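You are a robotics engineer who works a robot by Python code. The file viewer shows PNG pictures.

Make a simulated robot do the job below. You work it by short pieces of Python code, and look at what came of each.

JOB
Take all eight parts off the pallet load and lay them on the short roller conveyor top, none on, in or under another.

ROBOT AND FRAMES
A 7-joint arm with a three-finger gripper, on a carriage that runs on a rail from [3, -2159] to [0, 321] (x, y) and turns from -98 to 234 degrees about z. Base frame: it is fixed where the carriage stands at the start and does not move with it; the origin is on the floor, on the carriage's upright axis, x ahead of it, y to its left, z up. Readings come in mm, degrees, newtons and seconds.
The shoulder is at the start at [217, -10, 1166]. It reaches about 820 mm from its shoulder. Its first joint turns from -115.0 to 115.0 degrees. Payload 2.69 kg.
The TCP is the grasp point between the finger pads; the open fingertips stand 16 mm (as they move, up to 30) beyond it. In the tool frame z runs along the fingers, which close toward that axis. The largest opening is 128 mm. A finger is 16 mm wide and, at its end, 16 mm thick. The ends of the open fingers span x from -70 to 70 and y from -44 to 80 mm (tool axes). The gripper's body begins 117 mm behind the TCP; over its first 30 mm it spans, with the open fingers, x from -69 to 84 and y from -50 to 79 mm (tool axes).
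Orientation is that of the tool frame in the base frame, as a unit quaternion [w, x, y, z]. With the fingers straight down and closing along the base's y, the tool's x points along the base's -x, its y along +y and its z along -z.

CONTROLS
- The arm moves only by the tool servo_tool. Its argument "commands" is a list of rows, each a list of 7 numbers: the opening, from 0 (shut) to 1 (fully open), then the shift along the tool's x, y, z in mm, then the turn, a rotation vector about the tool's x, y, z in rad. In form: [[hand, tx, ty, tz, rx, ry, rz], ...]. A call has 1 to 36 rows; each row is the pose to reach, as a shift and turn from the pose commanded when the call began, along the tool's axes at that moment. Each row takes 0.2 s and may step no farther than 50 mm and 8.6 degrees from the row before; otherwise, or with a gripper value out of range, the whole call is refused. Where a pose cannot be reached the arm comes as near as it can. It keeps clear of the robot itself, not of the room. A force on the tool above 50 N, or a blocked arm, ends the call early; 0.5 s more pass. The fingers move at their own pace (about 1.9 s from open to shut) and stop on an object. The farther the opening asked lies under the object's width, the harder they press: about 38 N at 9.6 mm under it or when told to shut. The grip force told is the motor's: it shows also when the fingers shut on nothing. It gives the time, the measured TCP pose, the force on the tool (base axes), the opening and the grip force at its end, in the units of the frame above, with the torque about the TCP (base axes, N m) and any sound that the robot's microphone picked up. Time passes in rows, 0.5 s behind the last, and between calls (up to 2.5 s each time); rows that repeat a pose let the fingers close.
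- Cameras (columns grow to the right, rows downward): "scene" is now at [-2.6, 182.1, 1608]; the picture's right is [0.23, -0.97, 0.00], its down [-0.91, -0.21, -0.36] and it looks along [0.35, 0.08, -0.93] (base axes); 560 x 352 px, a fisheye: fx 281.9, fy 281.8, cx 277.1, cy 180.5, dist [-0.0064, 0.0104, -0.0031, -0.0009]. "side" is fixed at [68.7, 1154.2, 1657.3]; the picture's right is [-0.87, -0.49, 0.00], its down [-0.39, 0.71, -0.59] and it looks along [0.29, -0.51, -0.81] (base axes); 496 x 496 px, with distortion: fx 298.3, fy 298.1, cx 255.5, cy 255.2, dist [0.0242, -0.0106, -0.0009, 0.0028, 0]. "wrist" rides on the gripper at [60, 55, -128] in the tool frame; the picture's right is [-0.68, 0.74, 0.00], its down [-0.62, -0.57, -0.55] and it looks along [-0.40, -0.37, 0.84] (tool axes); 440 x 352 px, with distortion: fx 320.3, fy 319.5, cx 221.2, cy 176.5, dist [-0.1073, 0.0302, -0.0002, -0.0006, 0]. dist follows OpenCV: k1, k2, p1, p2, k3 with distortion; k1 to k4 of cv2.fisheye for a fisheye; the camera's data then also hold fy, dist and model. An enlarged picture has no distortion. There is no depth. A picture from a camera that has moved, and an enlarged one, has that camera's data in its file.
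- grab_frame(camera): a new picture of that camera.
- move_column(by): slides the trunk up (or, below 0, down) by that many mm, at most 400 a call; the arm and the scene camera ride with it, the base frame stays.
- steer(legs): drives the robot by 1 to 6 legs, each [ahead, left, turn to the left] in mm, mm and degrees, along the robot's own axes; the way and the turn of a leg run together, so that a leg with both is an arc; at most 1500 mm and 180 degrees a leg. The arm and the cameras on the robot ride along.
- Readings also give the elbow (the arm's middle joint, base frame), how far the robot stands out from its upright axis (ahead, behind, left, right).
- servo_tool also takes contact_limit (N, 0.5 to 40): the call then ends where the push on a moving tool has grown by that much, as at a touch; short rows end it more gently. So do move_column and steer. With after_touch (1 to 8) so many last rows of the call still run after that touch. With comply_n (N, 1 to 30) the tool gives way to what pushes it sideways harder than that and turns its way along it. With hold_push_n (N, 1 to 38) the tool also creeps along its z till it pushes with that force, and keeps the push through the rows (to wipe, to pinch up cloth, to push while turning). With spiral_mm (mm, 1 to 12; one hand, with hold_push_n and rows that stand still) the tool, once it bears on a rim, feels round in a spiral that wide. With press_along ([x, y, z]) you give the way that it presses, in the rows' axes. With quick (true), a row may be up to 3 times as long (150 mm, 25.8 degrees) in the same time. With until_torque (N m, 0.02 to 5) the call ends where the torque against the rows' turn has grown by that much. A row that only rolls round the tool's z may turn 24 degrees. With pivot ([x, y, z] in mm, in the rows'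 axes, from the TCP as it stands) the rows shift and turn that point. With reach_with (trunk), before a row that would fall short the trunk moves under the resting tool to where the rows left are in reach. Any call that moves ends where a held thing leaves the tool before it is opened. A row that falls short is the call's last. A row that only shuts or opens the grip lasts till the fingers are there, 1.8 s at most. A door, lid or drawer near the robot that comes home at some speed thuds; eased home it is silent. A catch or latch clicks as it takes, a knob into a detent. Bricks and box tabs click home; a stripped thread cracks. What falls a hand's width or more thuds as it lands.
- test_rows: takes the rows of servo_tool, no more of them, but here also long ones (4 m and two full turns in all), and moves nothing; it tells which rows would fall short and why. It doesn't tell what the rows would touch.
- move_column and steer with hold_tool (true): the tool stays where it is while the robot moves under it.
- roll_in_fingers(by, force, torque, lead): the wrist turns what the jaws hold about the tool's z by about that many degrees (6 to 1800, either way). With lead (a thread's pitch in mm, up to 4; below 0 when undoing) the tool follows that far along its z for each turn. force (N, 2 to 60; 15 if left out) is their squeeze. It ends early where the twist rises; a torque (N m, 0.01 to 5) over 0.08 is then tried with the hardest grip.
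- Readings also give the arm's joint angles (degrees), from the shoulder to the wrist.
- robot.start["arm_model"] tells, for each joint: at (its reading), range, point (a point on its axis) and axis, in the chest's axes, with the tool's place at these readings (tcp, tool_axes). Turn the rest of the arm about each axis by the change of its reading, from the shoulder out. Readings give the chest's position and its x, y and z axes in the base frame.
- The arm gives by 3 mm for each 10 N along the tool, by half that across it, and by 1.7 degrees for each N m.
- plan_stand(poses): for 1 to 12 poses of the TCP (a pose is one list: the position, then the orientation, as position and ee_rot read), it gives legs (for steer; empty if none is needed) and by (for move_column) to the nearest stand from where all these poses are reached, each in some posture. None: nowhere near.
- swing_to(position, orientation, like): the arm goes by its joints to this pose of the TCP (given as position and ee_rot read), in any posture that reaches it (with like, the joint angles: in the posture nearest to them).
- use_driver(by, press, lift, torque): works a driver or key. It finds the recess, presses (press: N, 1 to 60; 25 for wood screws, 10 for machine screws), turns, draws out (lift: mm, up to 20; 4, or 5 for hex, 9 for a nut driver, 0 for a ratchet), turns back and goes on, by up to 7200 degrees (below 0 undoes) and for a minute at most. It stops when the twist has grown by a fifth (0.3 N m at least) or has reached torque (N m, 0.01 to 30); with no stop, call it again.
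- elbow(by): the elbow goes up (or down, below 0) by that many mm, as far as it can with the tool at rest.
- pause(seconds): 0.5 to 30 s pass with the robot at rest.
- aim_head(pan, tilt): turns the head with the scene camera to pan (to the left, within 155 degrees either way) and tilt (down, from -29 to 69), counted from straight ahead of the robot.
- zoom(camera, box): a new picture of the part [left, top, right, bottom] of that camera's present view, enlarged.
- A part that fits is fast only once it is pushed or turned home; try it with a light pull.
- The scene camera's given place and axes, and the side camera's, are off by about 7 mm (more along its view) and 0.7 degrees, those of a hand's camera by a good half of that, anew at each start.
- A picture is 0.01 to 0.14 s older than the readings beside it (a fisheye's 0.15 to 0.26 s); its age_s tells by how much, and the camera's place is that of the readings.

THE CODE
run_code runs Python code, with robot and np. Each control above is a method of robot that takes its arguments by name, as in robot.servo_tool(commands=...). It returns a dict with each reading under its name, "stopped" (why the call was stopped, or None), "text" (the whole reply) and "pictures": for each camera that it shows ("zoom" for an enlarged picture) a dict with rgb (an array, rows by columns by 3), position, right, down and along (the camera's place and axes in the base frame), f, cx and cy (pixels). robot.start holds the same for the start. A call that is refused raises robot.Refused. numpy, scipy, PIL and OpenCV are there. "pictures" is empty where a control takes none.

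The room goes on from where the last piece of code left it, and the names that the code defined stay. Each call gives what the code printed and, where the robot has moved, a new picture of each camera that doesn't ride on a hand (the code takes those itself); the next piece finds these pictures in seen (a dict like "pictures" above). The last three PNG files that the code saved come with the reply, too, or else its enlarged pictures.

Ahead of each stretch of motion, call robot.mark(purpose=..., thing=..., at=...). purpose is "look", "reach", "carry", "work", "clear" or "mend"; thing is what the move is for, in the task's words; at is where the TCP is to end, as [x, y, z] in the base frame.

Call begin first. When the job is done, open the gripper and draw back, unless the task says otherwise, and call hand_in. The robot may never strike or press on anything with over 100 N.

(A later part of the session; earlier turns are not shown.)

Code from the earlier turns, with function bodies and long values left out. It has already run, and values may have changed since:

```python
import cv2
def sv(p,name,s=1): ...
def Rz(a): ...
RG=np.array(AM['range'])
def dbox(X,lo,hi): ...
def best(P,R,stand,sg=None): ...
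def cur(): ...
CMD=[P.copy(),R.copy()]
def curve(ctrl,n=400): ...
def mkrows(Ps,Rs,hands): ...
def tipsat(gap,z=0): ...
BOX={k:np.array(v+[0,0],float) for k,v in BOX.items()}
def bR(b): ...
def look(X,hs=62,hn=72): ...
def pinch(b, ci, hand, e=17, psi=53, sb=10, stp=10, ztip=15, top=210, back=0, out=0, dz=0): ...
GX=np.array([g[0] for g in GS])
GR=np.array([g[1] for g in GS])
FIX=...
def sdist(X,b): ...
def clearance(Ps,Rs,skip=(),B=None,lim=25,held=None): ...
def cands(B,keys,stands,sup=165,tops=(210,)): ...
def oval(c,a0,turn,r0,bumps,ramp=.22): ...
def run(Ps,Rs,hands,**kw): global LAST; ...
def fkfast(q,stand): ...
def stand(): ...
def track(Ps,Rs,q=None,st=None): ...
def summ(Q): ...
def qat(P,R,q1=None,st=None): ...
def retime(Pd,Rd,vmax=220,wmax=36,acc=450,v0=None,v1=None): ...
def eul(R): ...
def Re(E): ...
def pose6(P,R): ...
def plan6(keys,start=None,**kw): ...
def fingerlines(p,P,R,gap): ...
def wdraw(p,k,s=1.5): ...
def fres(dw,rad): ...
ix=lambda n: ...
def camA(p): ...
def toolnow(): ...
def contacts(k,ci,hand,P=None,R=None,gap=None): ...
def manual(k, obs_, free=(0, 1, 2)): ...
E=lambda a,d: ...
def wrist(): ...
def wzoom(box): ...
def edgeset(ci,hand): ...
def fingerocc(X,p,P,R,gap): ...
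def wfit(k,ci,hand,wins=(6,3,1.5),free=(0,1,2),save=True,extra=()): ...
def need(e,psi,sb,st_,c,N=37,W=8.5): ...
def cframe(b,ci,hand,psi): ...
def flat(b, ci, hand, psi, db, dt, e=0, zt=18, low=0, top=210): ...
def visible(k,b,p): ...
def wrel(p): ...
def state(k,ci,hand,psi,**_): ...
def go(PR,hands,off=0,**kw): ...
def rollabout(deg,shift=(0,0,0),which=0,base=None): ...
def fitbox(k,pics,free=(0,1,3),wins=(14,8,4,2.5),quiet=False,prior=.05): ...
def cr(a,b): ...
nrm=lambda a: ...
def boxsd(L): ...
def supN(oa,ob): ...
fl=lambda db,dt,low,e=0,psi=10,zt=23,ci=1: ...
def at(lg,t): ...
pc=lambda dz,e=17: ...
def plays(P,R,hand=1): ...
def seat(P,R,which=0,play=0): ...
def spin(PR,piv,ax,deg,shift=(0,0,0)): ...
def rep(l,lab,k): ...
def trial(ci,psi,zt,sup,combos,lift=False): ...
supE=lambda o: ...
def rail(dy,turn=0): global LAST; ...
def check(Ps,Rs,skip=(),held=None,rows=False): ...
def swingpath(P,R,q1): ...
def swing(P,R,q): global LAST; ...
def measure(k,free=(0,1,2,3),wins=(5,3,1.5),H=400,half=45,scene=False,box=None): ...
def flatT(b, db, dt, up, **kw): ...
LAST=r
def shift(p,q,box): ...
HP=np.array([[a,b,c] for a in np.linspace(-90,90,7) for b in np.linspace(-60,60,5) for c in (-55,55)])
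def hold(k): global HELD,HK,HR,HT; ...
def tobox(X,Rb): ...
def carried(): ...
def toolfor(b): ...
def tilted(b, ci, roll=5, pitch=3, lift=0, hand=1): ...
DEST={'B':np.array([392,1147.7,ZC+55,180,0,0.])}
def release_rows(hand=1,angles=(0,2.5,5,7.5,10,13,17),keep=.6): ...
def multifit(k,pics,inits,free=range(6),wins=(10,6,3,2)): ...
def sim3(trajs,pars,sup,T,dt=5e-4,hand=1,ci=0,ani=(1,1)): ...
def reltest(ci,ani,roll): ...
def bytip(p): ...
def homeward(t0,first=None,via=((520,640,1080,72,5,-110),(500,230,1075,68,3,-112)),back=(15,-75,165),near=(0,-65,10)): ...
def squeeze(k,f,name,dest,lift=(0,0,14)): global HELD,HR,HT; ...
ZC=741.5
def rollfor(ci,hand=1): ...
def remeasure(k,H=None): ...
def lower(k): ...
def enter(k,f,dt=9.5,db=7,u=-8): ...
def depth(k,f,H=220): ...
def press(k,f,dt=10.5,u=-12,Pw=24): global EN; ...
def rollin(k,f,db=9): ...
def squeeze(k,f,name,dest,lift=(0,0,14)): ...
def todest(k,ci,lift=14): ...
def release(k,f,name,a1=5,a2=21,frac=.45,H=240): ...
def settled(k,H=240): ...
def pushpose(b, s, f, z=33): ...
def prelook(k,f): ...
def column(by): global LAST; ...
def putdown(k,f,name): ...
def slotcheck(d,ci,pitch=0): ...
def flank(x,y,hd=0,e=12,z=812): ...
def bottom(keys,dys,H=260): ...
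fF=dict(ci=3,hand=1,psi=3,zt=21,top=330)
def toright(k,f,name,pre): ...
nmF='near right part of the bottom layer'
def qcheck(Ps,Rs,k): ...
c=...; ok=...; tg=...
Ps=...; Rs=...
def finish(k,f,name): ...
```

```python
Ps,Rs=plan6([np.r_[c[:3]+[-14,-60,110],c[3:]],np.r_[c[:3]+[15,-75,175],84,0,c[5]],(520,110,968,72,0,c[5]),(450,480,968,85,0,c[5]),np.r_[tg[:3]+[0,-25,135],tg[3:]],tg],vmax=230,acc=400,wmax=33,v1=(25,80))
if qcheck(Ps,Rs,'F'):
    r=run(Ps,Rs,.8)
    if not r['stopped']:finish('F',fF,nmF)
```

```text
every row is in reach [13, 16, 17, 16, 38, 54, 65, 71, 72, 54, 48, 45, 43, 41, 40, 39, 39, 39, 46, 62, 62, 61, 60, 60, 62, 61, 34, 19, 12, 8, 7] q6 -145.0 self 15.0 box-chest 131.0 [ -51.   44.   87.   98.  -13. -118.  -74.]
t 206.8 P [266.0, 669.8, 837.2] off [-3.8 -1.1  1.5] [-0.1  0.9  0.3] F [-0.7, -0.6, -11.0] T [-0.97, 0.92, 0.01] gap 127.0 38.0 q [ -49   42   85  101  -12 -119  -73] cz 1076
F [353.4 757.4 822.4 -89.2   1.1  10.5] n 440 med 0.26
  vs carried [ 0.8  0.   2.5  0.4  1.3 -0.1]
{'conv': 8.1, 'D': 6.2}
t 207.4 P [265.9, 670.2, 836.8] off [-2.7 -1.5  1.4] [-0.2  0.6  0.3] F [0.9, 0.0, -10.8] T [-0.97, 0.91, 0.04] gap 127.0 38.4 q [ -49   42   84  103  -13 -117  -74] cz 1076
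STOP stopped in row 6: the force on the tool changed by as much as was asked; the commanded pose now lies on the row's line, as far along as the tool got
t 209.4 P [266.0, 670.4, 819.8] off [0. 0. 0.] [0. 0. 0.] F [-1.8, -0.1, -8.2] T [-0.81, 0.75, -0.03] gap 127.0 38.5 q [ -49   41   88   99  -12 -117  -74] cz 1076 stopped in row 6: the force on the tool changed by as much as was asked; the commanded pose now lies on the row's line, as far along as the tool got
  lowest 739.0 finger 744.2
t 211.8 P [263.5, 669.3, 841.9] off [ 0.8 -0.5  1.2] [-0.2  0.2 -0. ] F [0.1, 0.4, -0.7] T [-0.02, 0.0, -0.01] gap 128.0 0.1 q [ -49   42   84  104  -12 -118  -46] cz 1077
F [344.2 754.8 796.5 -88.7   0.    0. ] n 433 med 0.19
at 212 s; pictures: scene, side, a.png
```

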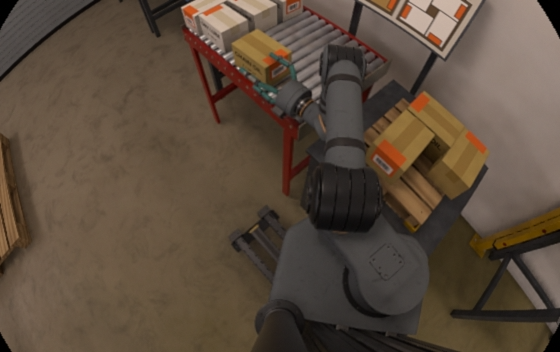

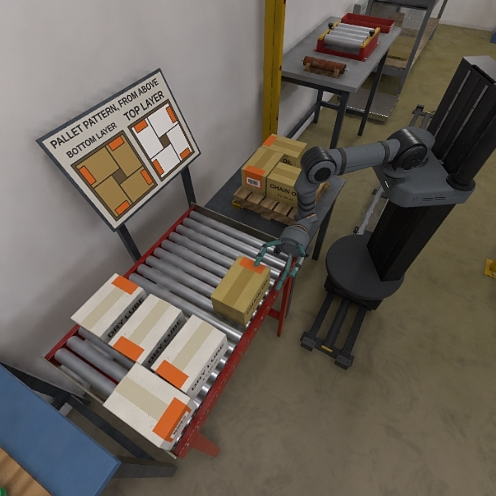

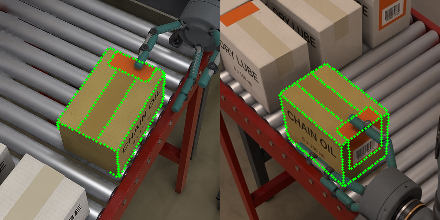

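```python
import inspect
print(cur(), stand())
```

```text
(array([263.5, 669.3, 841.9]), array([[ 0.98, -0.17, -0.07],
       [ 0.07,  0.  ,  1.  ],
       [-0.17, -0.98,  0.01]])) (0.3, np.float64(34.85495932357459), 1076.6)
at 212 s; pictures: none, as the robot has not moved
```

```python
from PIL import Image
a=robot.grab_frame(camera='side')['pictures']['side']['rgb'];b=robot.grab_frame(camera='scene')['pictures']['scene']['rgb']
Image.fromarray(a).resize((992,992)).save('side.png');Image.fromarray(b).resize((1120,704)).save('scene.png')
print({k:v.round(1).tolist() for k,v in BOX.items()})
```

```text
{'A': [506.4, 955.5, 796.5, 86.5, 0.0, 0.0], 'B': [376.1, 1157.6, 796.5, 174.7, 0.0, 0.0], 'C': [657.9, 1015.1, 796.5, -90.1, 0.0, 0.0], 'D': [354.6, 950.3, 796.5, 84.2, 0.0, 0.0], 'E': [424.8, 208.7, 794.8, 181.3, 0.0, 0.0], 'F': [344.2, 754.8, 796.5, -88.7, 0.0, 0.0], 'G': [552.6, 30.7, 794.8, 1.6, 0.0, 0.0], 'H': [580.8, 179.5, 794.8, 91.4, 0.0, 0.0]}
at 212 s; pictures: side.png, scene.png
```

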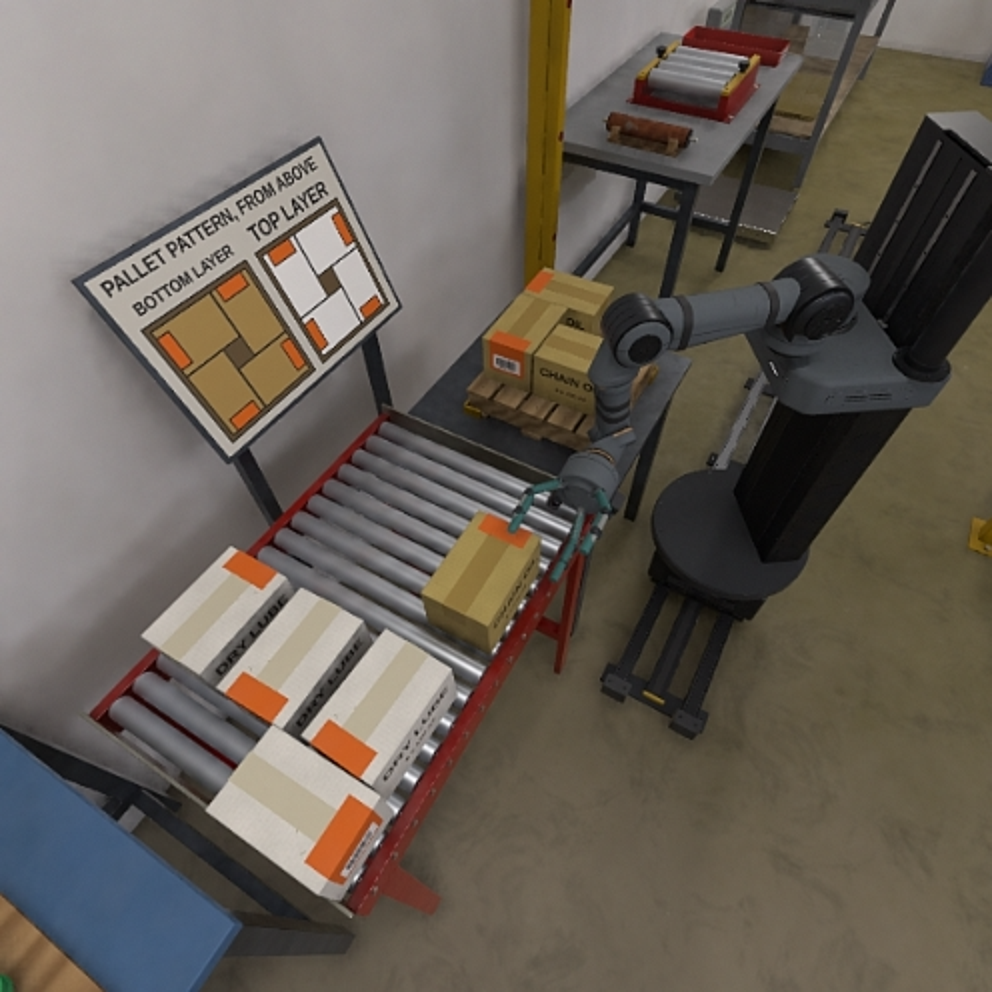

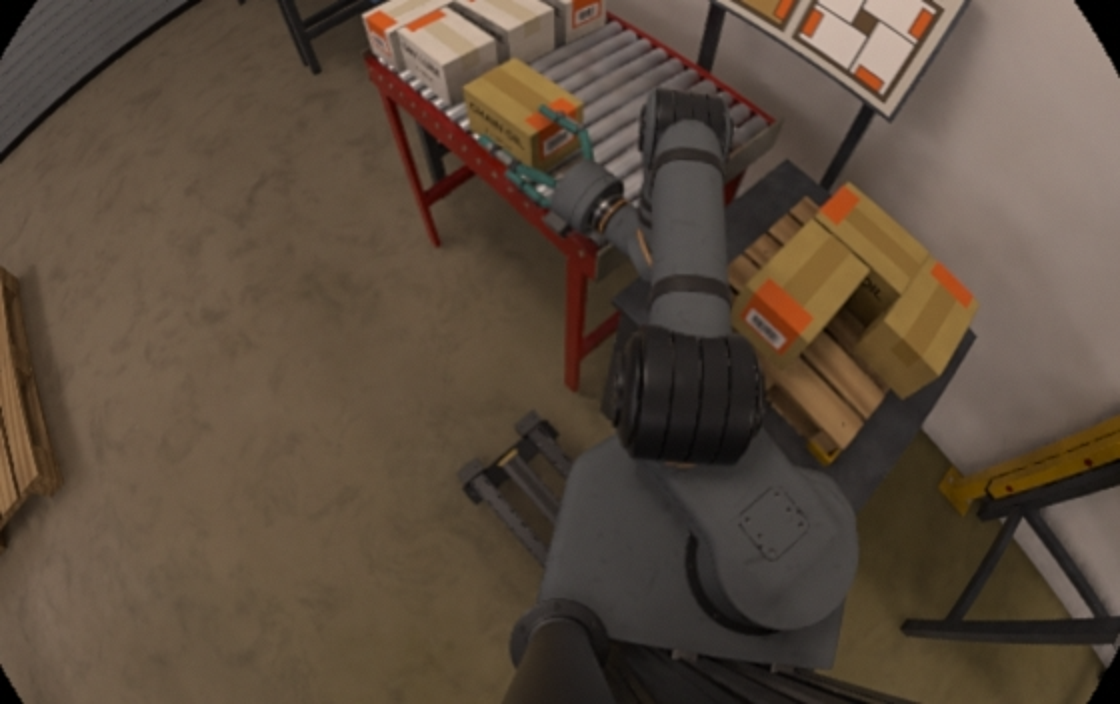

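```python
print(pose6(*CMD).round(1), FIX.keys())
bottom('GEH',[0,0,0])
fG=dict(ci=2,hand=1,psi=3,zt=20,top=330)
p0=pose6(*CMD)
pre=[p0+[0,-12,18,0,0,0],p0+[5,-55,40,0,0,-2],(400,560,960,60,6,-100),(620,300,990,5,6,-120),(560,50,985,50,3,-118)]
t0=pose6(*flatT(BOX['G'],-16,6,6,**{**fG,'zt':16}));print(t0.round(1))
Ps,Rs=plan6(pre+[np.r_[t0[:3]+[10,-90,150],80,0,-113],np.r_[t0[:3]+[-12,-60,10],t0[3:]],t0],vmax=235,acc=600,wmax=40,v1=(15,70))
print(len(Ps))
if len(Ps)<=36: check(Ps,Rs)
print(track(Ps,Rs).round().astype(int))
```

```text
[262.7 669.8 840.7  93.8  -1.  -80.3] dict_keys(['pallet', 'table', 'conv', 'plateR', 'plateL', 'sign', 'wall', 'blue'])
G [552.3  30.1 794.8   1.6   0.    0. ] n 334 med 0.45
E [425.  208.  794.8 181.1   0.    0. ] n 358 med 0.43
H [580.9 179.4 794.8  91.5   0.    0. ] n 352 med 0.27
[ 423.8  -35.6  808.9   94.6    0.  -109.8]
30
30 min [ -54   29   46   65  -95 -142  -95   89    0] max [  61   77   95  146   31 -105  -41  144    0] step [14  9  8 10 24  9  9] end [  52   33   95   67  -95 -133  -50] every row is in reach
  clear [15, 27, 29, 42, 57, 74, 88, 98, 98, 90, 89, 84, 66, 58, 60, 61, 61, 60, 57, 54, 50, 51, 52, 59, 63, 60, 43, 19, 8, 6] {'pallet': 7.8, 'conv': 19.8, 'F': 15.2, 'G': 6.1}
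[[ -49   42   82  106  -12 -119  -47  144    0]
 [ -48   45   79  113  -15 -121  -50  144    0]
 [ -48   48   76  119  -15 -122  -54  144    0]
 [ -49   52   71  126  -11 -123  -58  142    0]
 [ -50   55   66  131   -6 -123  -60  132    0]
 [ -52   57   61  134    0 -121  -63  125    0]
 [ -53   59   57  137    6 -120  -65  119    0]
 [ -54   61   54  139   11 -119  -67  115    0]
 [ -54   63   52  140   16 -118  -69  112    0]
 [ -54   65   50  141   21 -116  -71  111    0]
 [ -53   66   49  141   26 -114  -74  112    0]
 [ -52   66   48  140   30 -112  -77  114    0]
 [ -49   67   47  139   31 -110  -79  114    0]
 [ -45   69   47  140   29 -111  -81  113    0]
 [ -39   72   46  142   22 -113  -83  107    0]
 [ -30   75   47  145    9 -116  -86   96    0]
 [ -17   77   47  146  -12 -115  -91   89    0]
 [  -3   76   48  144  -37 -109  -95  100    0]
 [   9   75   49  137  -56 -105  -91  120    0]
 [  18   71   51  128  -70 -106  -83  138    0]
 [  27   66   54  118  -78 -111  -74  144    0]
 [  36   60   58  109  -83 -118  -65  144    0]
 [  44   53   61  100  -86 -126  -57  143    0]
 [  52   44   67   90  -86 -134  -48  130    0]
 [  59   37   74   81  -86 -141  -43  125    0]
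 [  61   32   82   73  -88 -142  -41  132    0]
 [  60   29   90   67  -90 -141  -42  144    0]
 [  57   31   94   65  -93 -137  -46  144    0]
 [  54   32   94   66  -94 -134  -49  144    0]
 [  52   33   95   67  -95 -133  -50  144    0]]
at 212 s; pictures: scene, side, a.png
```

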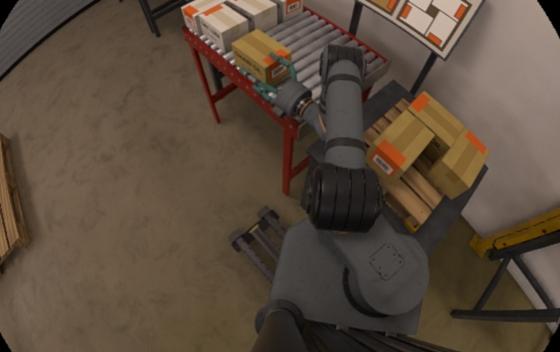

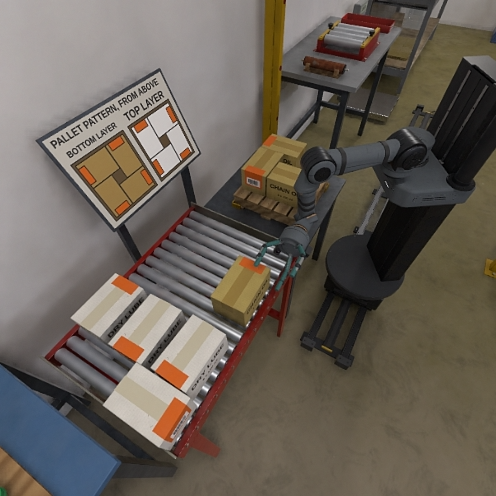

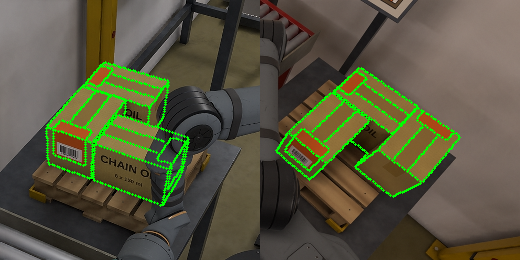

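```python
print(GX.min(0),GX.max(0),GR.max())
print(LAST['text'])
```

```text
[ -67.39  -38.88 -280.  ] [67.39 77.76 12.  ] 56
t: 211.8
position: [263.5, 669.3, 841.9]
ee_rot: [0.707, -0.701, 0.038, 0.085]
force: [0.1, 0.4, -0.7]
wrist_torque: [-0.02, 0.0, -0.01]
finger_gap: 128.0
gripper_force: 0.1
joint angles: [-49.3, 41.6, 83.7, 103.9, -11.9, -117.6, -46.5]
elbow: [278.5, 387.5, 1072.0]
joints allow a turn about the tool's z of: [210.0, -120.0]
trunk travel left (down, up): [-693.0, 297.0]
robot x, y, heading: [0.2, 1.9, 34.8]
stands out: [673.0, 1452.0, 504.0, 2017.0]
chest position: [-0.5, 0.3, 1076.6]
chest axes: [[0.8206, 0.5715, -0.0001], [-0.5715, 0.8206, 0.0], [0.0, 0.0001, 1.0]]
head pan, tilt: [13.1, 68.8]
at 212 s; pictures: none, as the robot has not moved
```

```python
NG='part (chain oil carton, far right)'
print(toright('G',fG,NG,pre))
```

```text
every row is in reach [15, 27, 29, 42, 57, 74, 88, 98, 98, 90, 89, 84, 66, 58, 60, 61, 61, 60, 57, 54, 50, 51, 52, 59, 63, 60, 43, 19, 8, 6] q6 -142.0 self 89.0 [  52.   33.   95.   67.  -95. -133.  -50.]
t 218.3 P [422.4, -37.5, 809.7] off [-1.4 -1.9  0.8] [-0.1  0.1 -0.2] F [0.0, -0.4, -0.2] T [0.0, -0.02, -0.02] gap 128.0 0.1 q [  43   46   97   60  -91 -142  -42] cz 1080
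G [552.3  29.7 794.8   1.5   0.    0. ] n 342 med 0.33
G [551.5  30.6 795.9   1.5   0.    0. ] n 22 med 0.07
low/top (inside, play, zt) [-16.8  -9.1  13.2] [ 5.5  5.8 13.4] e 0.1 dpsi -0.1
True
at 218 s; pictures: scene, side, a.png
```

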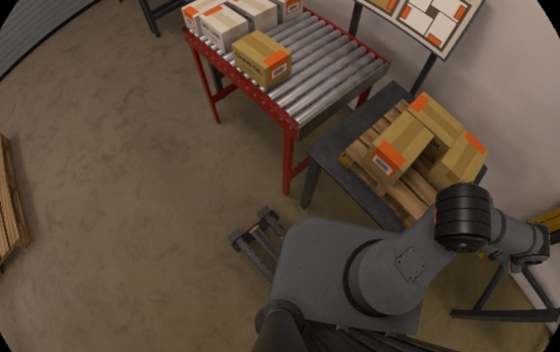

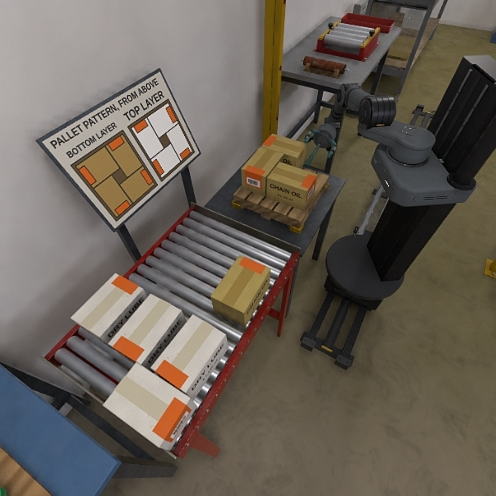

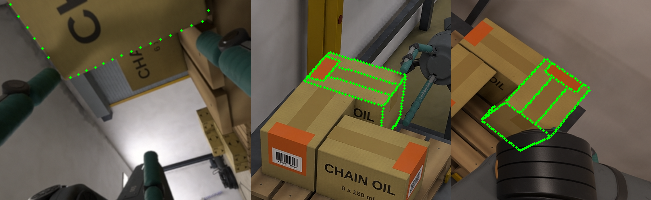

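```python
ok=press('G',fG,dt=9.5) and rollin('G',fG,db=10) and squeeze('G',fG,NG,[665,837,ZC+55,0,0,0],lift=(-8,-8,18));print(ok)
```

```text
t 219.8 P [427.7, -30.3, 799.1] off [-2.3 -1.7  6.9] [ 0.8 -2.9  0.1] F [2.3, 0.0, 29.8] T [0.43, -1.26, 0.02] gap 128.0 0.5 q [  45   42  100   56  -88 -142  -42] cz 1080
t 221.0 P [434.2, -28.7, 794.2] off [-6.6 -1.   6. ] [ 0.6 -2.1  0.3] F [-3.3, 0.6, 21.6] T [0.28, -0.95, 0.05] gap 128.0 0.8 q [  46   40  102   53  -85 -144  -47] cz 1080
G [551.9  30.2 794.5   1.6   0.1  -0.2] n 341 med 0.23
G [549.4  32.9 795.7   1.6   0.1  -0.2] n 23 med 0.21
low/top (inside, play, zt) [ 9.   0.4 19.6] [ 9.5 -1.7 18.7] e -0.4 dpsi 0.2
t 222.5 P [426.0, -36.2, 816.0] off [-0.2  0.5  2.3] [-1.4  2.5 -0.3] F [-0.3, -0.1, -10.1] T [-0.68, 1.27, -0.02] gap 126.9 37.8 q [  41   48   96   59  -90 -142  -48] cz 1081
True
at 223 s; pictures: scene, side, b.png
```

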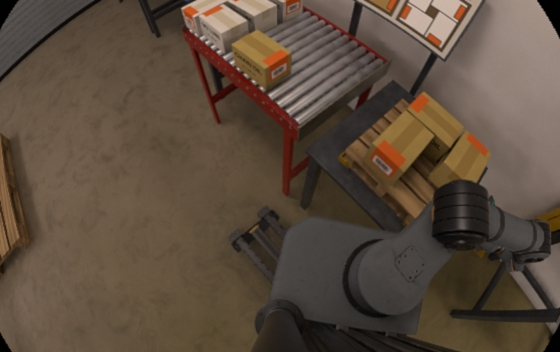

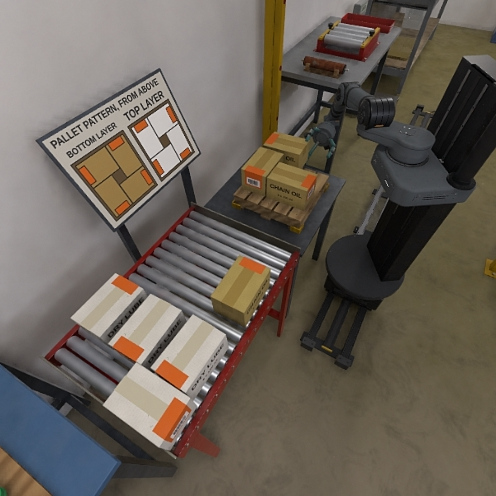

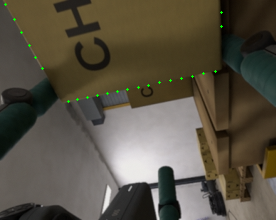

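```python
k='G';ci=2
tg=pose6(*toolfor(tilted(DEST[k],ci,rollfor(ci),0,lift=14)));print(tg.round(1),rollfor(ci))
p0=pose6(*CMD);print(p0.round(1))
t1=tg+[0,-316,125,0,0,0]
Ps,Rs=plan6([p0+[0,-10,90,0,0,0],(470,40,975,82,0,p0[5]),(530,230,975,80,0,p0[5]),t1],vmax=230,acc=400,wmax=33)
print(len(Ps),qcheck(Ps,Rs,k))
st=stand();Q=track(Ps,Rs)
P2,R2=plan6([tg],start=(Ps[-1]+[0,316,0],Rs[-1]),vmax=150,acc=400)
print(track(P2,R2,q=Q[-1,:7],st=(316,st[1],st[2])).round())
print(clearance(P2,R2,k,held=HELD,lim=40))
print(clearance([Ps[-1]+[0,d,0] for d in range(0,317,20)],[Rs[-1]]*16,k,held=HELD,lim=70))
```

```text
[ 555.4  778.7  833.1   93.1   -0.7 -113.5] 6.342128170143256
[ 426.2  -36.7  813.7   94.8   -0.  -120. ]
every row is in reach [4, 6, 5, 15, 40, 58, 52, 47, 46, 44, 42, 38, 36, 55, 52, 50, 50] q6 -145.0 self 117.0 box-chest 259.0 [ -14.   45.   70.   83.  -53. -110.  -51.]
17 False
[[ -14.   45.   71.   82.  -53. -110.  -51.  144.    0.]
 [ -14.   44.   74.   80.  -53. -110.  -52.  144.    0.]
 [ -13.   43.   79.   77.  -53. -110.  -54.  144.    0.]
 [ -11.   41.   83.   73.  -53. -109.  -55.  144.    0.]
 [ -10.   39.   88.   69.  -53. -109.  -55.  144.    0.]
 [  -9.   38.   92.   65.  -52. -109.  -55.  144.    0.]
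 [  -8.   37.   93.   64.  -52. -109.  -55.  144.    0.]]
{'conv': 8.8, 'plateR': 20.2, 'A': 13.1, 'C': 28.0}
{'sign': 52.8, 'A': 50.9, 'C': 55.1, 'E': 63.3, 'H': 49.7}
at 223 s; pictures: scene, side
```

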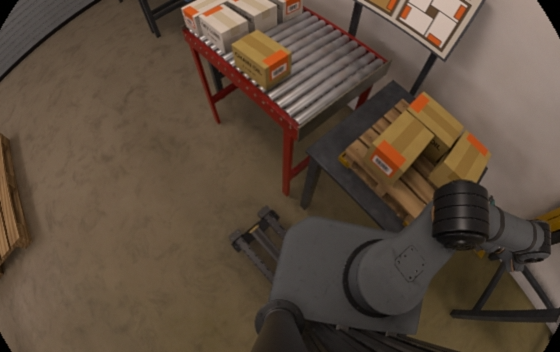

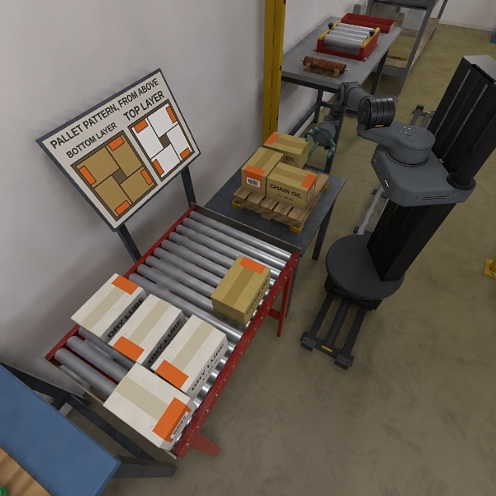

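```python
Ps,Rs=plan6([p0+[0,-14,40,0,0,0],p0+[5,-14,110,-2,0,0],(470,40,975,82,0,p0[5]),(530,230,975,80,0,p0[5]),t1],vmax=230,acc=400,wmax=33)
qcheck(Ps,Rs,k)
cl=[min(clearance([p],[R_],k,lim=900,held=HELD).values()) for p,R_ in zip(Ps,Rs)]
if min(cl)>4:
    r=run(Ps,Rs,.8)
    if not r['stopped'] and r['force'][2]<-8 and r['finger_gap']>124.5:
        rail(315);remeasure(k)
```

```text
every row is in reach [6, 13, 19, 18, 27, 49, 59, 53, 47, 46, 44, 42, 38, 36, 55, 52, 50, 50] q6 -147.0 self 114.0 box-chest 259.0 [ -14.   45.   70.   83.  -53. -110.  -51.]
t 227.4 P [555.8, 461.6, 958.2] off [ 0.4 -1.1  0.1] [-0.3  0.7 -0.3] F [-0.3, 0.1, -9.9] T [-0.57, 1.24, -0.01] gap 126.9 37.9 q [ -12   42   68   86  -53 -109  -52] cz 1077
rail None t 230.1 [ 311.9   34.9 1075.7] [556.6, 770.4, 958.8] F [0.9, -0.7, -11.0] gap 126.9 37.8
G [672.5 825.3 945.   -0.4   0.1   6.8] n 427 med 0.3
  vs carried [-0.3 -3.1 -0.3 -0.2  0.   0.1]
at 230 s; pictures: scene, side, a.png
```

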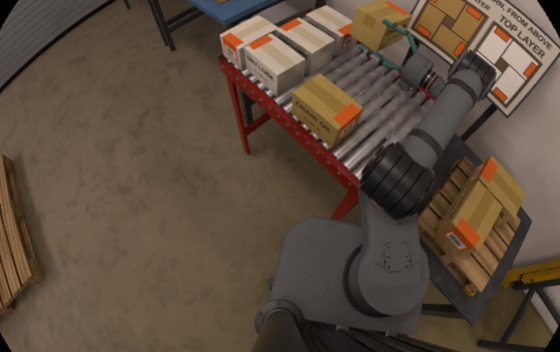

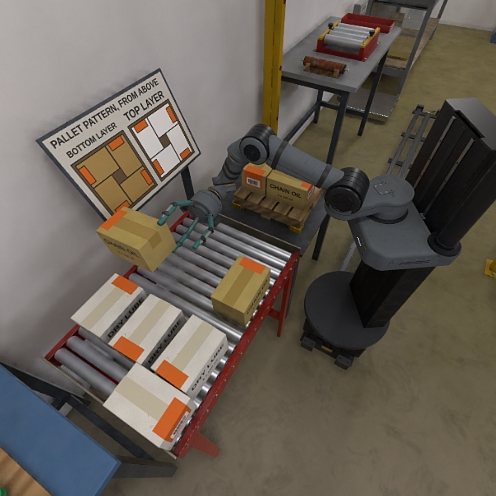

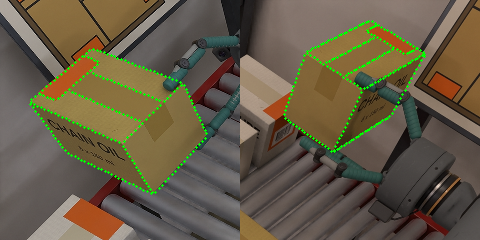

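```python
print(FIX)
pics=look([757,760,741],45,45)
out=[]
for p in pics:
    im=cv2.resize(p['rgb'],None,fx=1.5,fy=1.5);out.append(cv2.resize(im,(600,600)))
    print(p['rgb'].shape)
sv(np.hstack(out),'a.png')
```

```text
{'pallet': ((320, -6, 665), (651, 325, 740)), 'table': ((256, -110, 0), (777, 430, 666)), 'conv': ((256, 469, 0), (776, 1229, 741)), 'plateR': ((256, 467, 700), (776, 473, 759)), 'plateL': ((256, 1225, 700), (776, 1231, 759)), 'sign': ((820, 285, 0), (1000, 812, 1200)), 'wall': ((960, -2000, 0), (1100, 2000, 2500)), 'blue': ((340, 1280, 0), (1000, 2000, 860))}
(496, 496, 3)
(560, 560, 3)
at 230 s; pictures: a.png
```

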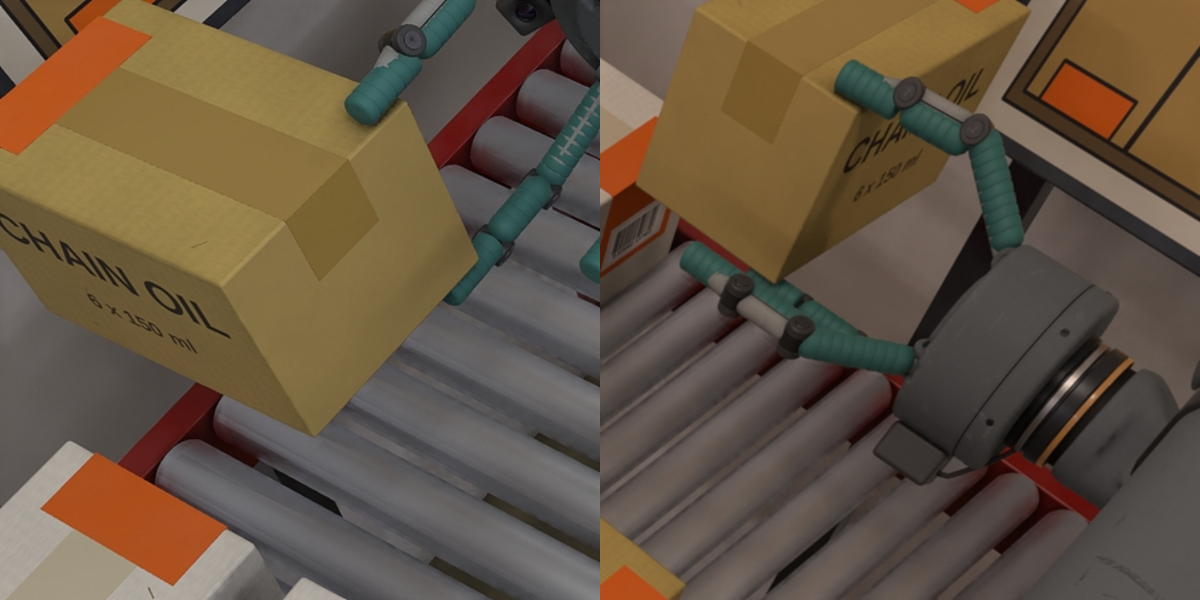

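```python
DEST['G'][0]=662
robot.mark(purpose='carry',thing=NG,at=toolfor(DEST[k])[0].tolist())
r=todest(k,ci)
if not r['stopped']: finish(k,fG,NG)
```

```text
{'conv': 9.0, 'A': 10.1}
t 231.7 P [551.1, 778.4, 831.7] off [-1.8 -3.  -1.4] [-0.3  0.7 -0.8] F [0.9, 0.0, -11.1] T [-0.61, 1.28, -0.03] gap 126.9 37.8 q [  -7   35   90   69  -51 -108  -58] cz 1076
G [667.9 834.7 821.2  -0.4   0.    6.8] n 401 med 0.3
  vs carried [ 0.5  2.3  4.3  0.4  0.2 -0.2]
STOP stopped in row 6: the force on the tool changed by as much as was asked; the commanded pose now lies on the row's line, as far along as the tool got
t 233.4 P [551.0, 781.4, 817.2] off [0. 0. 0.] [0. 0. 0.] F [0.4, 0.8, -7.1] T [-0.6, 0.98, -0.02] gap 126.4 37.7 q [  -6   33   94   66  -51 -108  -59] cz 1076 stopped in row 6: the force on the tool changed by as much as was asked; the commanded pose now lies on the row's line, as far along as the tool got
  lowest 742.9 finger 743.7
t 235.9 P [546.1, 781.7, 837.3] off [ 0.2  0.7 -0.4] [-0.   0.2  0.3] F [-0.3, -0.5, -0.4] T [0.01, 0.01, 0.01] gap 128.0 0.0 q [  -3   29   89   73  -50 -108  -33] cz 1075
G [664.2 834.6 796.5   1.5   0.    0. ] n 379 med 0.23
at 236 s; pictures: scene, side, a.png
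```

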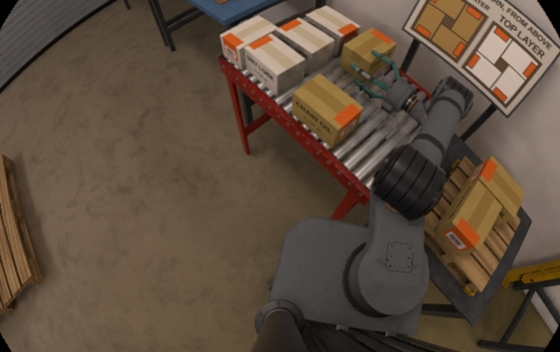

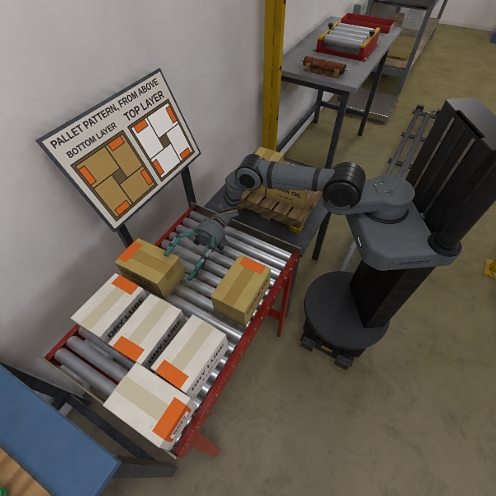

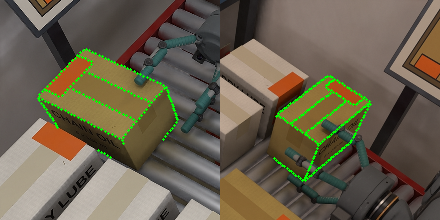

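```python
fE=dict(ci=0,hand=1,psi=3,zt=20,top=330);fH=dict(ci=1,hand=1,psi=3,zt=20,top=330)
bE=np.array([425,28,794.8,180,0,0.]);bH=np.array([581,58,794.8,90,0,0.])
pE=flatT(bE,10,14,-10,**fE);pH=flatT(bH,10,14,-10,**fH)
dE=(np.array([551,637,817.]),Re([93,-.7,-113.5]));dH=(np.array([390,637,817.]),Re([93,-.7,-110]))
print(pose6(*pE).round(),pose6(*pH).round())
```

```text
[ 311.  -29.  787.   93.    0. -118.] [ 497.  -29.  787.   93.    0. -118.]
at 236 s; pictures: none, as the robot has not moved
```

```python
fl=[flank(465,300),flank(465,86),flank(610,146)]
for z in (1076,1020):
  for y in (0,40,80,120,160):
    st=(y,34.9,z);print(y,z)
    for nm,(P,R) in [('pE',pE),('dE',dE),('pH',pH),('dH',dH)]+[('f',(f_[:3],Re(f_[3:]))) for f_ in fl]:
        s,q=best(P,R,st);print('   ',nm,round(s),None if q is None else q.round().astype(int))
```

```text
0 1076
    pE 36 [ 40  65  96  76 -24 121  23]
    dE 1 [  0   4 109  26  87  84  84]
    pH 19 [ 70   2 105  44  -1 141  32]
    dH 59 [  20  -39   90   84   -7 -103  -74]
    f 36 [  40  -98   65  111 -114   93   28]
    f 5 [-80 128  66 139 121 128   9]
    f 33 [  80 -102   65  113   85  -92  -95]
40 1076
    pE 45 [ 60  42  95  78 -20 118  24]
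    dE 22 [ 10  -5 100  47  87  91  69]
    pH -999 None
    dH 57 [ 30 -49  89  88 106 107  38]
    f 28 [  50 -107   65  115 -116   93   32]
    f -7 [-80 138  65 136 116 121  10]
    f 29 [-60 103  64 118  21 -96 -91]
80 1076
    pE 43 [ 80  17  96  75 -17 121  24]
    dE 33 [10  0 96 58 81 97 61]
    pH -999 None
    dH 58 [  50  -69   90   83   -7 -103  -74]
    f 23 [-100  109   64  124   57 -103  -85]
    f -18 [-90 151  64 129 119 109  19]
    f 25 [-60 110  65 116 137  94  32]
120 1076
    pE 30 [ 90   6  99  64 -23 134  20]
    dE 40 [ 10   5  94  65  75 102  54]
    pH -999 None
    dH 58 [ 60 -77  90  85 106 105  40]
    f 18 [  60 -116   64  129 -120   93   45]
    f -23 [-80 154  64 127 109 105  20]
    f 26 [-50 109  64 119 127  97  29]
160 1076
    pE 5 [100  -5 105  45 -39 159   7]
    dE 46 [ 20  -4  93  71  72 104  50]
    pH -999 None
    dH 54 [-40  73  89  93  53 110  32]
    f 12 [  70 -123   65  132 -125   95   49]
    f -6 [-40 140  65 133  84 104  11]
    f 26 [-40 107  64 121 118  99  27]
0 1020
    pE 27 [ 30  76  86  81 -30 129  19]
    dE 28 [ 0  4 91 53 88 89 73]
    pH 31 [ 80 -12  91  63   7 133  34]
    dH 60 [-50  59  81  85  80 103  51]
    f 30 [  40  -98   54  117 -113   94   23]
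    f 2 [  90 -133   52  141 -134   97   43]
    f 30 [-70 104  54 117  24 -82 -97]
40 1020
    pE 37 [ 80  14  83  99  -6 108  27]
    dE 39 [10 -5 87 64 87 93 65]
    pH 18 [ 90 -21  97  45   0 146  35]
    dH 59 [ 50 -73  81  84  -8 -94 -73]
    f 27 [  50 -107   54  120 -114   94   26]
    f -4 [-80 138  52 143 121 112  18]
    f 27 [  90 -107   54  120   79  -88  -99]
80 1020
    pE 44 [ 80  17  84  89 -15 119  25]
    dE 47 [10  0 84 72 81 99 58]
    pH -999 None
    dH 54 [ 60 -81  81  86  -9 -96 -73]
    f 19 [  60 -116   53  124 -117   93   29]
    f -12 [-80 147  52 138 116 105  22]
    f 25 [-60 110  53 121  10 -87 -93]
120 1020
    pE 34 [ 90   6  86  79 -20 130  22]
    dE 54 [ 10   5  83  79  74 103  53]
    pH -999 None
    dH 51 [-50  77  79  96  59 110  40]
    f 14 [-100  117   52  133   48 -100  -88]
    f -14 [-70 149  52 136 105 101  24]
    f 22 [-50 109  53 125 129  90  34]
160 1020
    pE 17 [100  -5  90  65 -30 147  15]
    dE 58 [ 20  -4  81  83  72 105  48]
    pH -999 None
    dH 50 [-50  84  78  97  52 111  39]
    f 9 [-100  126   52  135   41 -103  -87]
    f -3 [-30 136  52 144  81 101  14]
    f 21 [-40 107  53 126 120  92  33]
at 236 s; pictures: none, as the robot has not moved
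```

```python
def pairpush(x,yface,gap=128,z=785,e=100,hd=90):
    R=Re([hd,e,-90]);T=tipsat(gap,8)@R.T;o=np.argsort(T[:,1]);m=T[o[:2]].mean(0)
    return np.r_[np.array([x,yface+8,z])-m,hd,e,-90]
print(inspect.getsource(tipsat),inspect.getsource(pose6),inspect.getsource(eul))
a=pairpush(425,268);print(a.round(1),(a[:3]+tipsat(128,8)@Re(a[3:]).T).round(1))
p0=pose6(*CMD);print(p0.round(1));DY=-242
u=pairpush(425,300-DY,z=850,e=88)
Ps,Rs=plan6([p0+[0,-12,18,0,0,0],p0+[-8,-50,45,0,6,-1],(490,660,905,90,48,-90),u],vmax=235,acc=600,wmax=40)
check(Ps,Rs);Q=track(Ps,Rs);print(Q.round().astype(int))
st=(70,34.9,1076)
print(clearance([Ps[-1]+[0,d,0] for d in np.linspace(0,DY,16)],[Rs[-1]]*16,lim=90))
def plan6s(keys,**kw):
    Y=curve(np.array([np.array(k,float) for k in keys]),600);return retime(Y[:,:3],Re(Y[:,3:]),**kw)
P2,R2=plan6s([u+[0,DY,0,0,0,0],pairpush(425,284,z=792),pairpush(425,266),pairpush(425,180),pairpush(425,87)],vmax=90,acc=400,wmax=40)
Q2=track(P2,R2,Q[-1,:7],st);print(Q2.round().astype(int),clearance(P2,R2,'E',lim=50))
t0=pose6(*flatT(bE,-16,6,6,**{**fE,'zt':16}))
P3,R3=plan6s([pairpush(425,87),pairpush(425,100,z=830),(410,90,940,88,75,-95),np.r_[t0[:3]+[30,-60,130],88,20,-107],np.r_[t0[:3]+[-12,-55,15],t0[3:]],t0],vmax=235,acc=600,wmax=40)
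Q3=track(P3,R3,Q2[-1,:7],st);print(Q3.round().astype(int),[round(min(clearance([p],[R_],B={**BOX,'E':bE},lim=900).values())) for p,R_ in zip(P3,R3)])
```

```text
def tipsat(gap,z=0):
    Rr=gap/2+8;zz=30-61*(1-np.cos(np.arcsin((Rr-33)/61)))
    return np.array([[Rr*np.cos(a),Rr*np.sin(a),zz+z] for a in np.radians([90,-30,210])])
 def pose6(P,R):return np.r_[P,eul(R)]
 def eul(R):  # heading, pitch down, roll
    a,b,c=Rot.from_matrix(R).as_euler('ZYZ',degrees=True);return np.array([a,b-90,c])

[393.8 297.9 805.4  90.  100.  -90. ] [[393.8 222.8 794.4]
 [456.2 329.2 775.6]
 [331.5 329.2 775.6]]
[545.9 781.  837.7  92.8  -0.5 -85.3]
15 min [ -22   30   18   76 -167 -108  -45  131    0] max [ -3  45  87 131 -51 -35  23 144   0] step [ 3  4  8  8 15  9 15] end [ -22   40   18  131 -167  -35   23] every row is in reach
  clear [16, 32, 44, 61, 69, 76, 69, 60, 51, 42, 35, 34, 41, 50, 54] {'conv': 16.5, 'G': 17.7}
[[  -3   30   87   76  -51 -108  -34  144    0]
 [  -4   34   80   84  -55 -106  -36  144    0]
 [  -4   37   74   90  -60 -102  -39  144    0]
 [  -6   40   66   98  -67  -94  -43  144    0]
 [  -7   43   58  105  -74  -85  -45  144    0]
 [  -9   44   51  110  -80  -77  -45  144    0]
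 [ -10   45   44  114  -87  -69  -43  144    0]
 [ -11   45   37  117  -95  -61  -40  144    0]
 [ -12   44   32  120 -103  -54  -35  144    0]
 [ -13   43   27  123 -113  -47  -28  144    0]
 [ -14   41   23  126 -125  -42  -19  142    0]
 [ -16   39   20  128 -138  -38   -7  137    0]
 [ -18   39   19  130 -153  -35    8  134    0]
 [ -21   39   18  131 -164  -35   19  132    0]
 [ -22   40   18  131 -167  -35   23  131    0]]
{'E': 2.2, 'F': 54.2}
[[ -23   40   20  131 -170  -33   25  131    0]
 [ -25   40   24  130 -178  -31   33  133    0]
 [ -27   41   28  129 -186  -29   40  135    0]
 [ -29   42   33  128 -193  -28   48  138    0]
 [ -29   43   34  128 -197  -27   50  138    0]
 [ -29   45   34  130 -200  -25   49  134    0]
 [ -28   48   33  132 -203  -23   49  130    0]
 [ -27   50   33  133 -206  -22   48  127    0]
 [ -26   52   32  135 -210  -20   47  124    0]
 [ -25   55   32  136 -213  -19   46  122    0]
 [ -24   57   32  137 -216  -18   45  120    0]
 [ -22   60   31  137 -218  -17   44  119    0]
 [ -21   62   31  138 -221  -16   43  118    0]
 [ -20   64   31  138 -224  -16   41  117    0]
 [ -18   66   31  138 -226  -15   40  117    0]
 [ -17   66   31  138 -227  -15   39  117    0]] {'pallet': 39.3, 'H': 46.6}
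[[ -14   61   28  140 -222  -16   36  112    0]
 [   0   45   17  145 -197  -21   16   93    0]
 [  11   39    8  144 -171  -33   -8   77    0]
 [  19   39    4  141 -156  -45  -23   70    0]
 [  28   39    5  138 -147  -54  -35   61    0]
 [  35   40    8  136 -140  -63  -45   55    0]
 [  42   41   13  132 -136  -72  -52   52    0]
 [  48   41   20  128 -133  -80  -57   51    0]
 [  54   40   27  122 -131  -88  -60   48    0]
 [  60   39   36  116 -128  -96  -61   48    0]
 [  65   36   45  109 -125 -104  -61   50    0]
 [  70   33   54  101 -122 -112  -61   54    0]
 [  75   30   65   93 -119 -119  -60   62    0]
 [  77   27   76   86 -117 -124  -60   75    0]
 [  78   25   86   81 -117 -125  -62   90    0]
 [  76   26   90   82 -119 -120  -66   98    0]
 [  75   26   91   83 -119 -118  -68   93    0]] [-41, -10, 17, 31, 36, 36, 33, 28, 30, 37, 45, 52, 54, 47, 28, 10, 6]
at 236 s; pictures: scene, side
```

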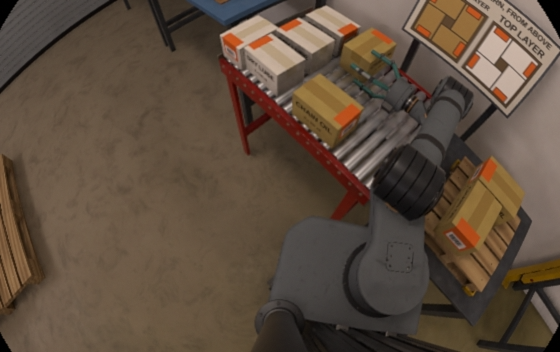

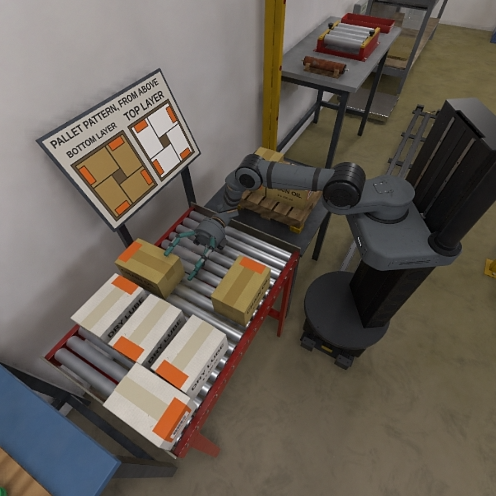

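```python
print(RG)
def pairpush(x,yface,gap=128,z=785,e=97,hd=90,roll=-150):
    R=Re([hd,e,roll]);T=tipsat(gap,-8)@R.T;o=np.argsort(T[:,1]);m=T[o[:2]].mean(0)
    return np.r_[np.array([x,yface+8,z])-m,hd,e,roll]
a=pairpush(425,268);print(a.round(1),(a[:3]+tipsat(128,-8)@Re(a[3:]).T).round(1))
X=a[:3]+GX@Re(a[3:]).T;m=(X[:,0]>425)&(X[:,1]<300)&(X[:,2]<900);print(np.c_[X[m],GR[m],X[m,1]-GR[m]].round(1))
u=pairpush(425,310-DY,z=850,e=85)
Ps,Rs=plan6([p0+[0,-12,18,0,0,0],p0+[-8,-50,45,0,6,-3],(490,660,915,90,46,-115),u],vmax=235,acc=600,wmax=40)
check(Ps,Rs);Q=track(Ps,Rs);print(Q.round().astype(int))
print(clearance([Ps[-1]+[0,d,0] for d in np.linspace(0,DY,16)],[Rs[-1]]*16,lim=90))
P2,R2=plan6s([u+[0,DY,0,0,0,0],pairpush(425,284,z=792),pairpush(425,266),pairpush(425,180),pairpush(425,87)],vmax=90,acc=400,wmax=40)
Q2=track(P2,R2,Q[-1,:7],st);print(Q2.round().astype(int),clearance(P2,R2,'E',lim=50))
```

```text
[[-112.  112.]
 [-135.  135.]
 [ -18.  155.]
 [   2.  147.]
 [-164.  164.]
 [-164.  164.]
 [-172.  172.]]
[ 425.   312.7  788.5   90.    97.  -150. ] [[487.4 276.  785. ]
 [425.  383.2 771.8]
 [362.6 276.  785. ]]
[[487.4 275.5 780.9   8.  267.5]
 [487.4 276.5 788.9   8.  268.5]
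 [487.4 277.5 796.8   8.  269.5]
 [487.4 278.4 804.8   8.  270.4]
 [487.4 279.4 812.7   8.  271.4]
 [487.4 280.4 820.6   8.  272.4]
 [487.4 281.4 828.6   9.  272.4]
 [487.4 282.4 837.5   9.  273.4]
 [487.4 283.7 847.4   9.  274.7]
 [487.4 285.5 862.3  10.  275.5]
 [492.3 277.3 819.   11.  266.3]
 [492.3 282.6 862.7  11.  271.6]
 [469.9 298.4 884.9  11.  287.4]]
17 min [ -26   30   25   76 -161 -108  -62  144    0] max [ -3  50  86 122 -51 -36 -34 144   0] step [ 2  4  7  8 11  8  6] end [ -26   44   26  122 -161  -36  -42] every row is in reach
  clear [17, 31, 40, 58, 71, 68, 60, 50, 40, 30, 28, 34, 47, 53, 32, 16, 11] {'conv': 16.9, 'F': 11.3, 'G': 18.1}
[[  -3   30   86   76  -51 -108  -34  144    0]
 [  -4   34   80   84  -55 -106  -37  144    0]
 [  -5   37   75   90  -60 -103  -41  144    0]
 [  -6   41   67   97  -66  -96  -47  144    0]
 [  -8   44   60  103  -73  -88  -53  144    0]
 [ -10   47   53  107  -79  -81  -56  144    0]
 [ -12   49   47  111  -85  -74  -59  144    0]
 [ -13   50   42  113  -91  -68  -61  144    0]
 [ -15   50   37  115  -98  -62  -62  144    0]
 [ -16   50   34  116 -105  -57  -62  144    0]
 [ -18   49   31  118 -112  -52  -62  144    0]
 [ -19   49   28  119 -121  -47  -61  144    0]
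 [ -20   47   27  120 -130  -43  -58  144    0]
 [ -22   46   26  121 -140  -40  -54  144    0]
 [ -24   45   25  121 -151  -37  -48  144    0]
 [ -25   44   26  122 -159  -36  -43  144    0]
 [ -26   44   26  122 -161  -36  -42  144    0]]
{'plateR': 79.0, 'E': 40.5, 'F': 11.3, 'H': 50.6}
[[ -26   44   27  122 -164  -35  -40  144    0]
 [ -27   44   30  121 -170  -33  -35  144    0]
 [ -28   44   33  120 -176  -31  -30  144    0]
 [ -29   45   37  120 -183  -30  -24  144    0]
 [ -30   46   40  119 -188  -29  -19  144    0]
 [ -30   47   40  120 -190  -27  -20  144    0]
 [ -29   49   39  122 -192  -25  -21  144    0]
 [ -28   51   39  123 -194  -24  -23  144    0]
 [ -27   53   38  125 -196  -22  -25  144    0]
 [ -26   55   38  126 -198  -21  -26  141    0]
 [ -25   56   38  127 -200  -20  -28  139    0]
 [ -24   58   37  128 -201  -19  -30  137    0]
 [ -22   60   37  129 -203  -18  -31  135    0]
 [ -21   61   37  130 -205  -17  -33  134    0]
 [ -19   62   37  130 -206  -16  -35  133    0]
 [ -18   64   37  131 -207  -15  -37  132    0]
 [ -17   64   37  131 -208  -15  -38  132    0]] {'pallet': 19.8, 'H': 15.4}
at 236 s; pictures: scene, side
```

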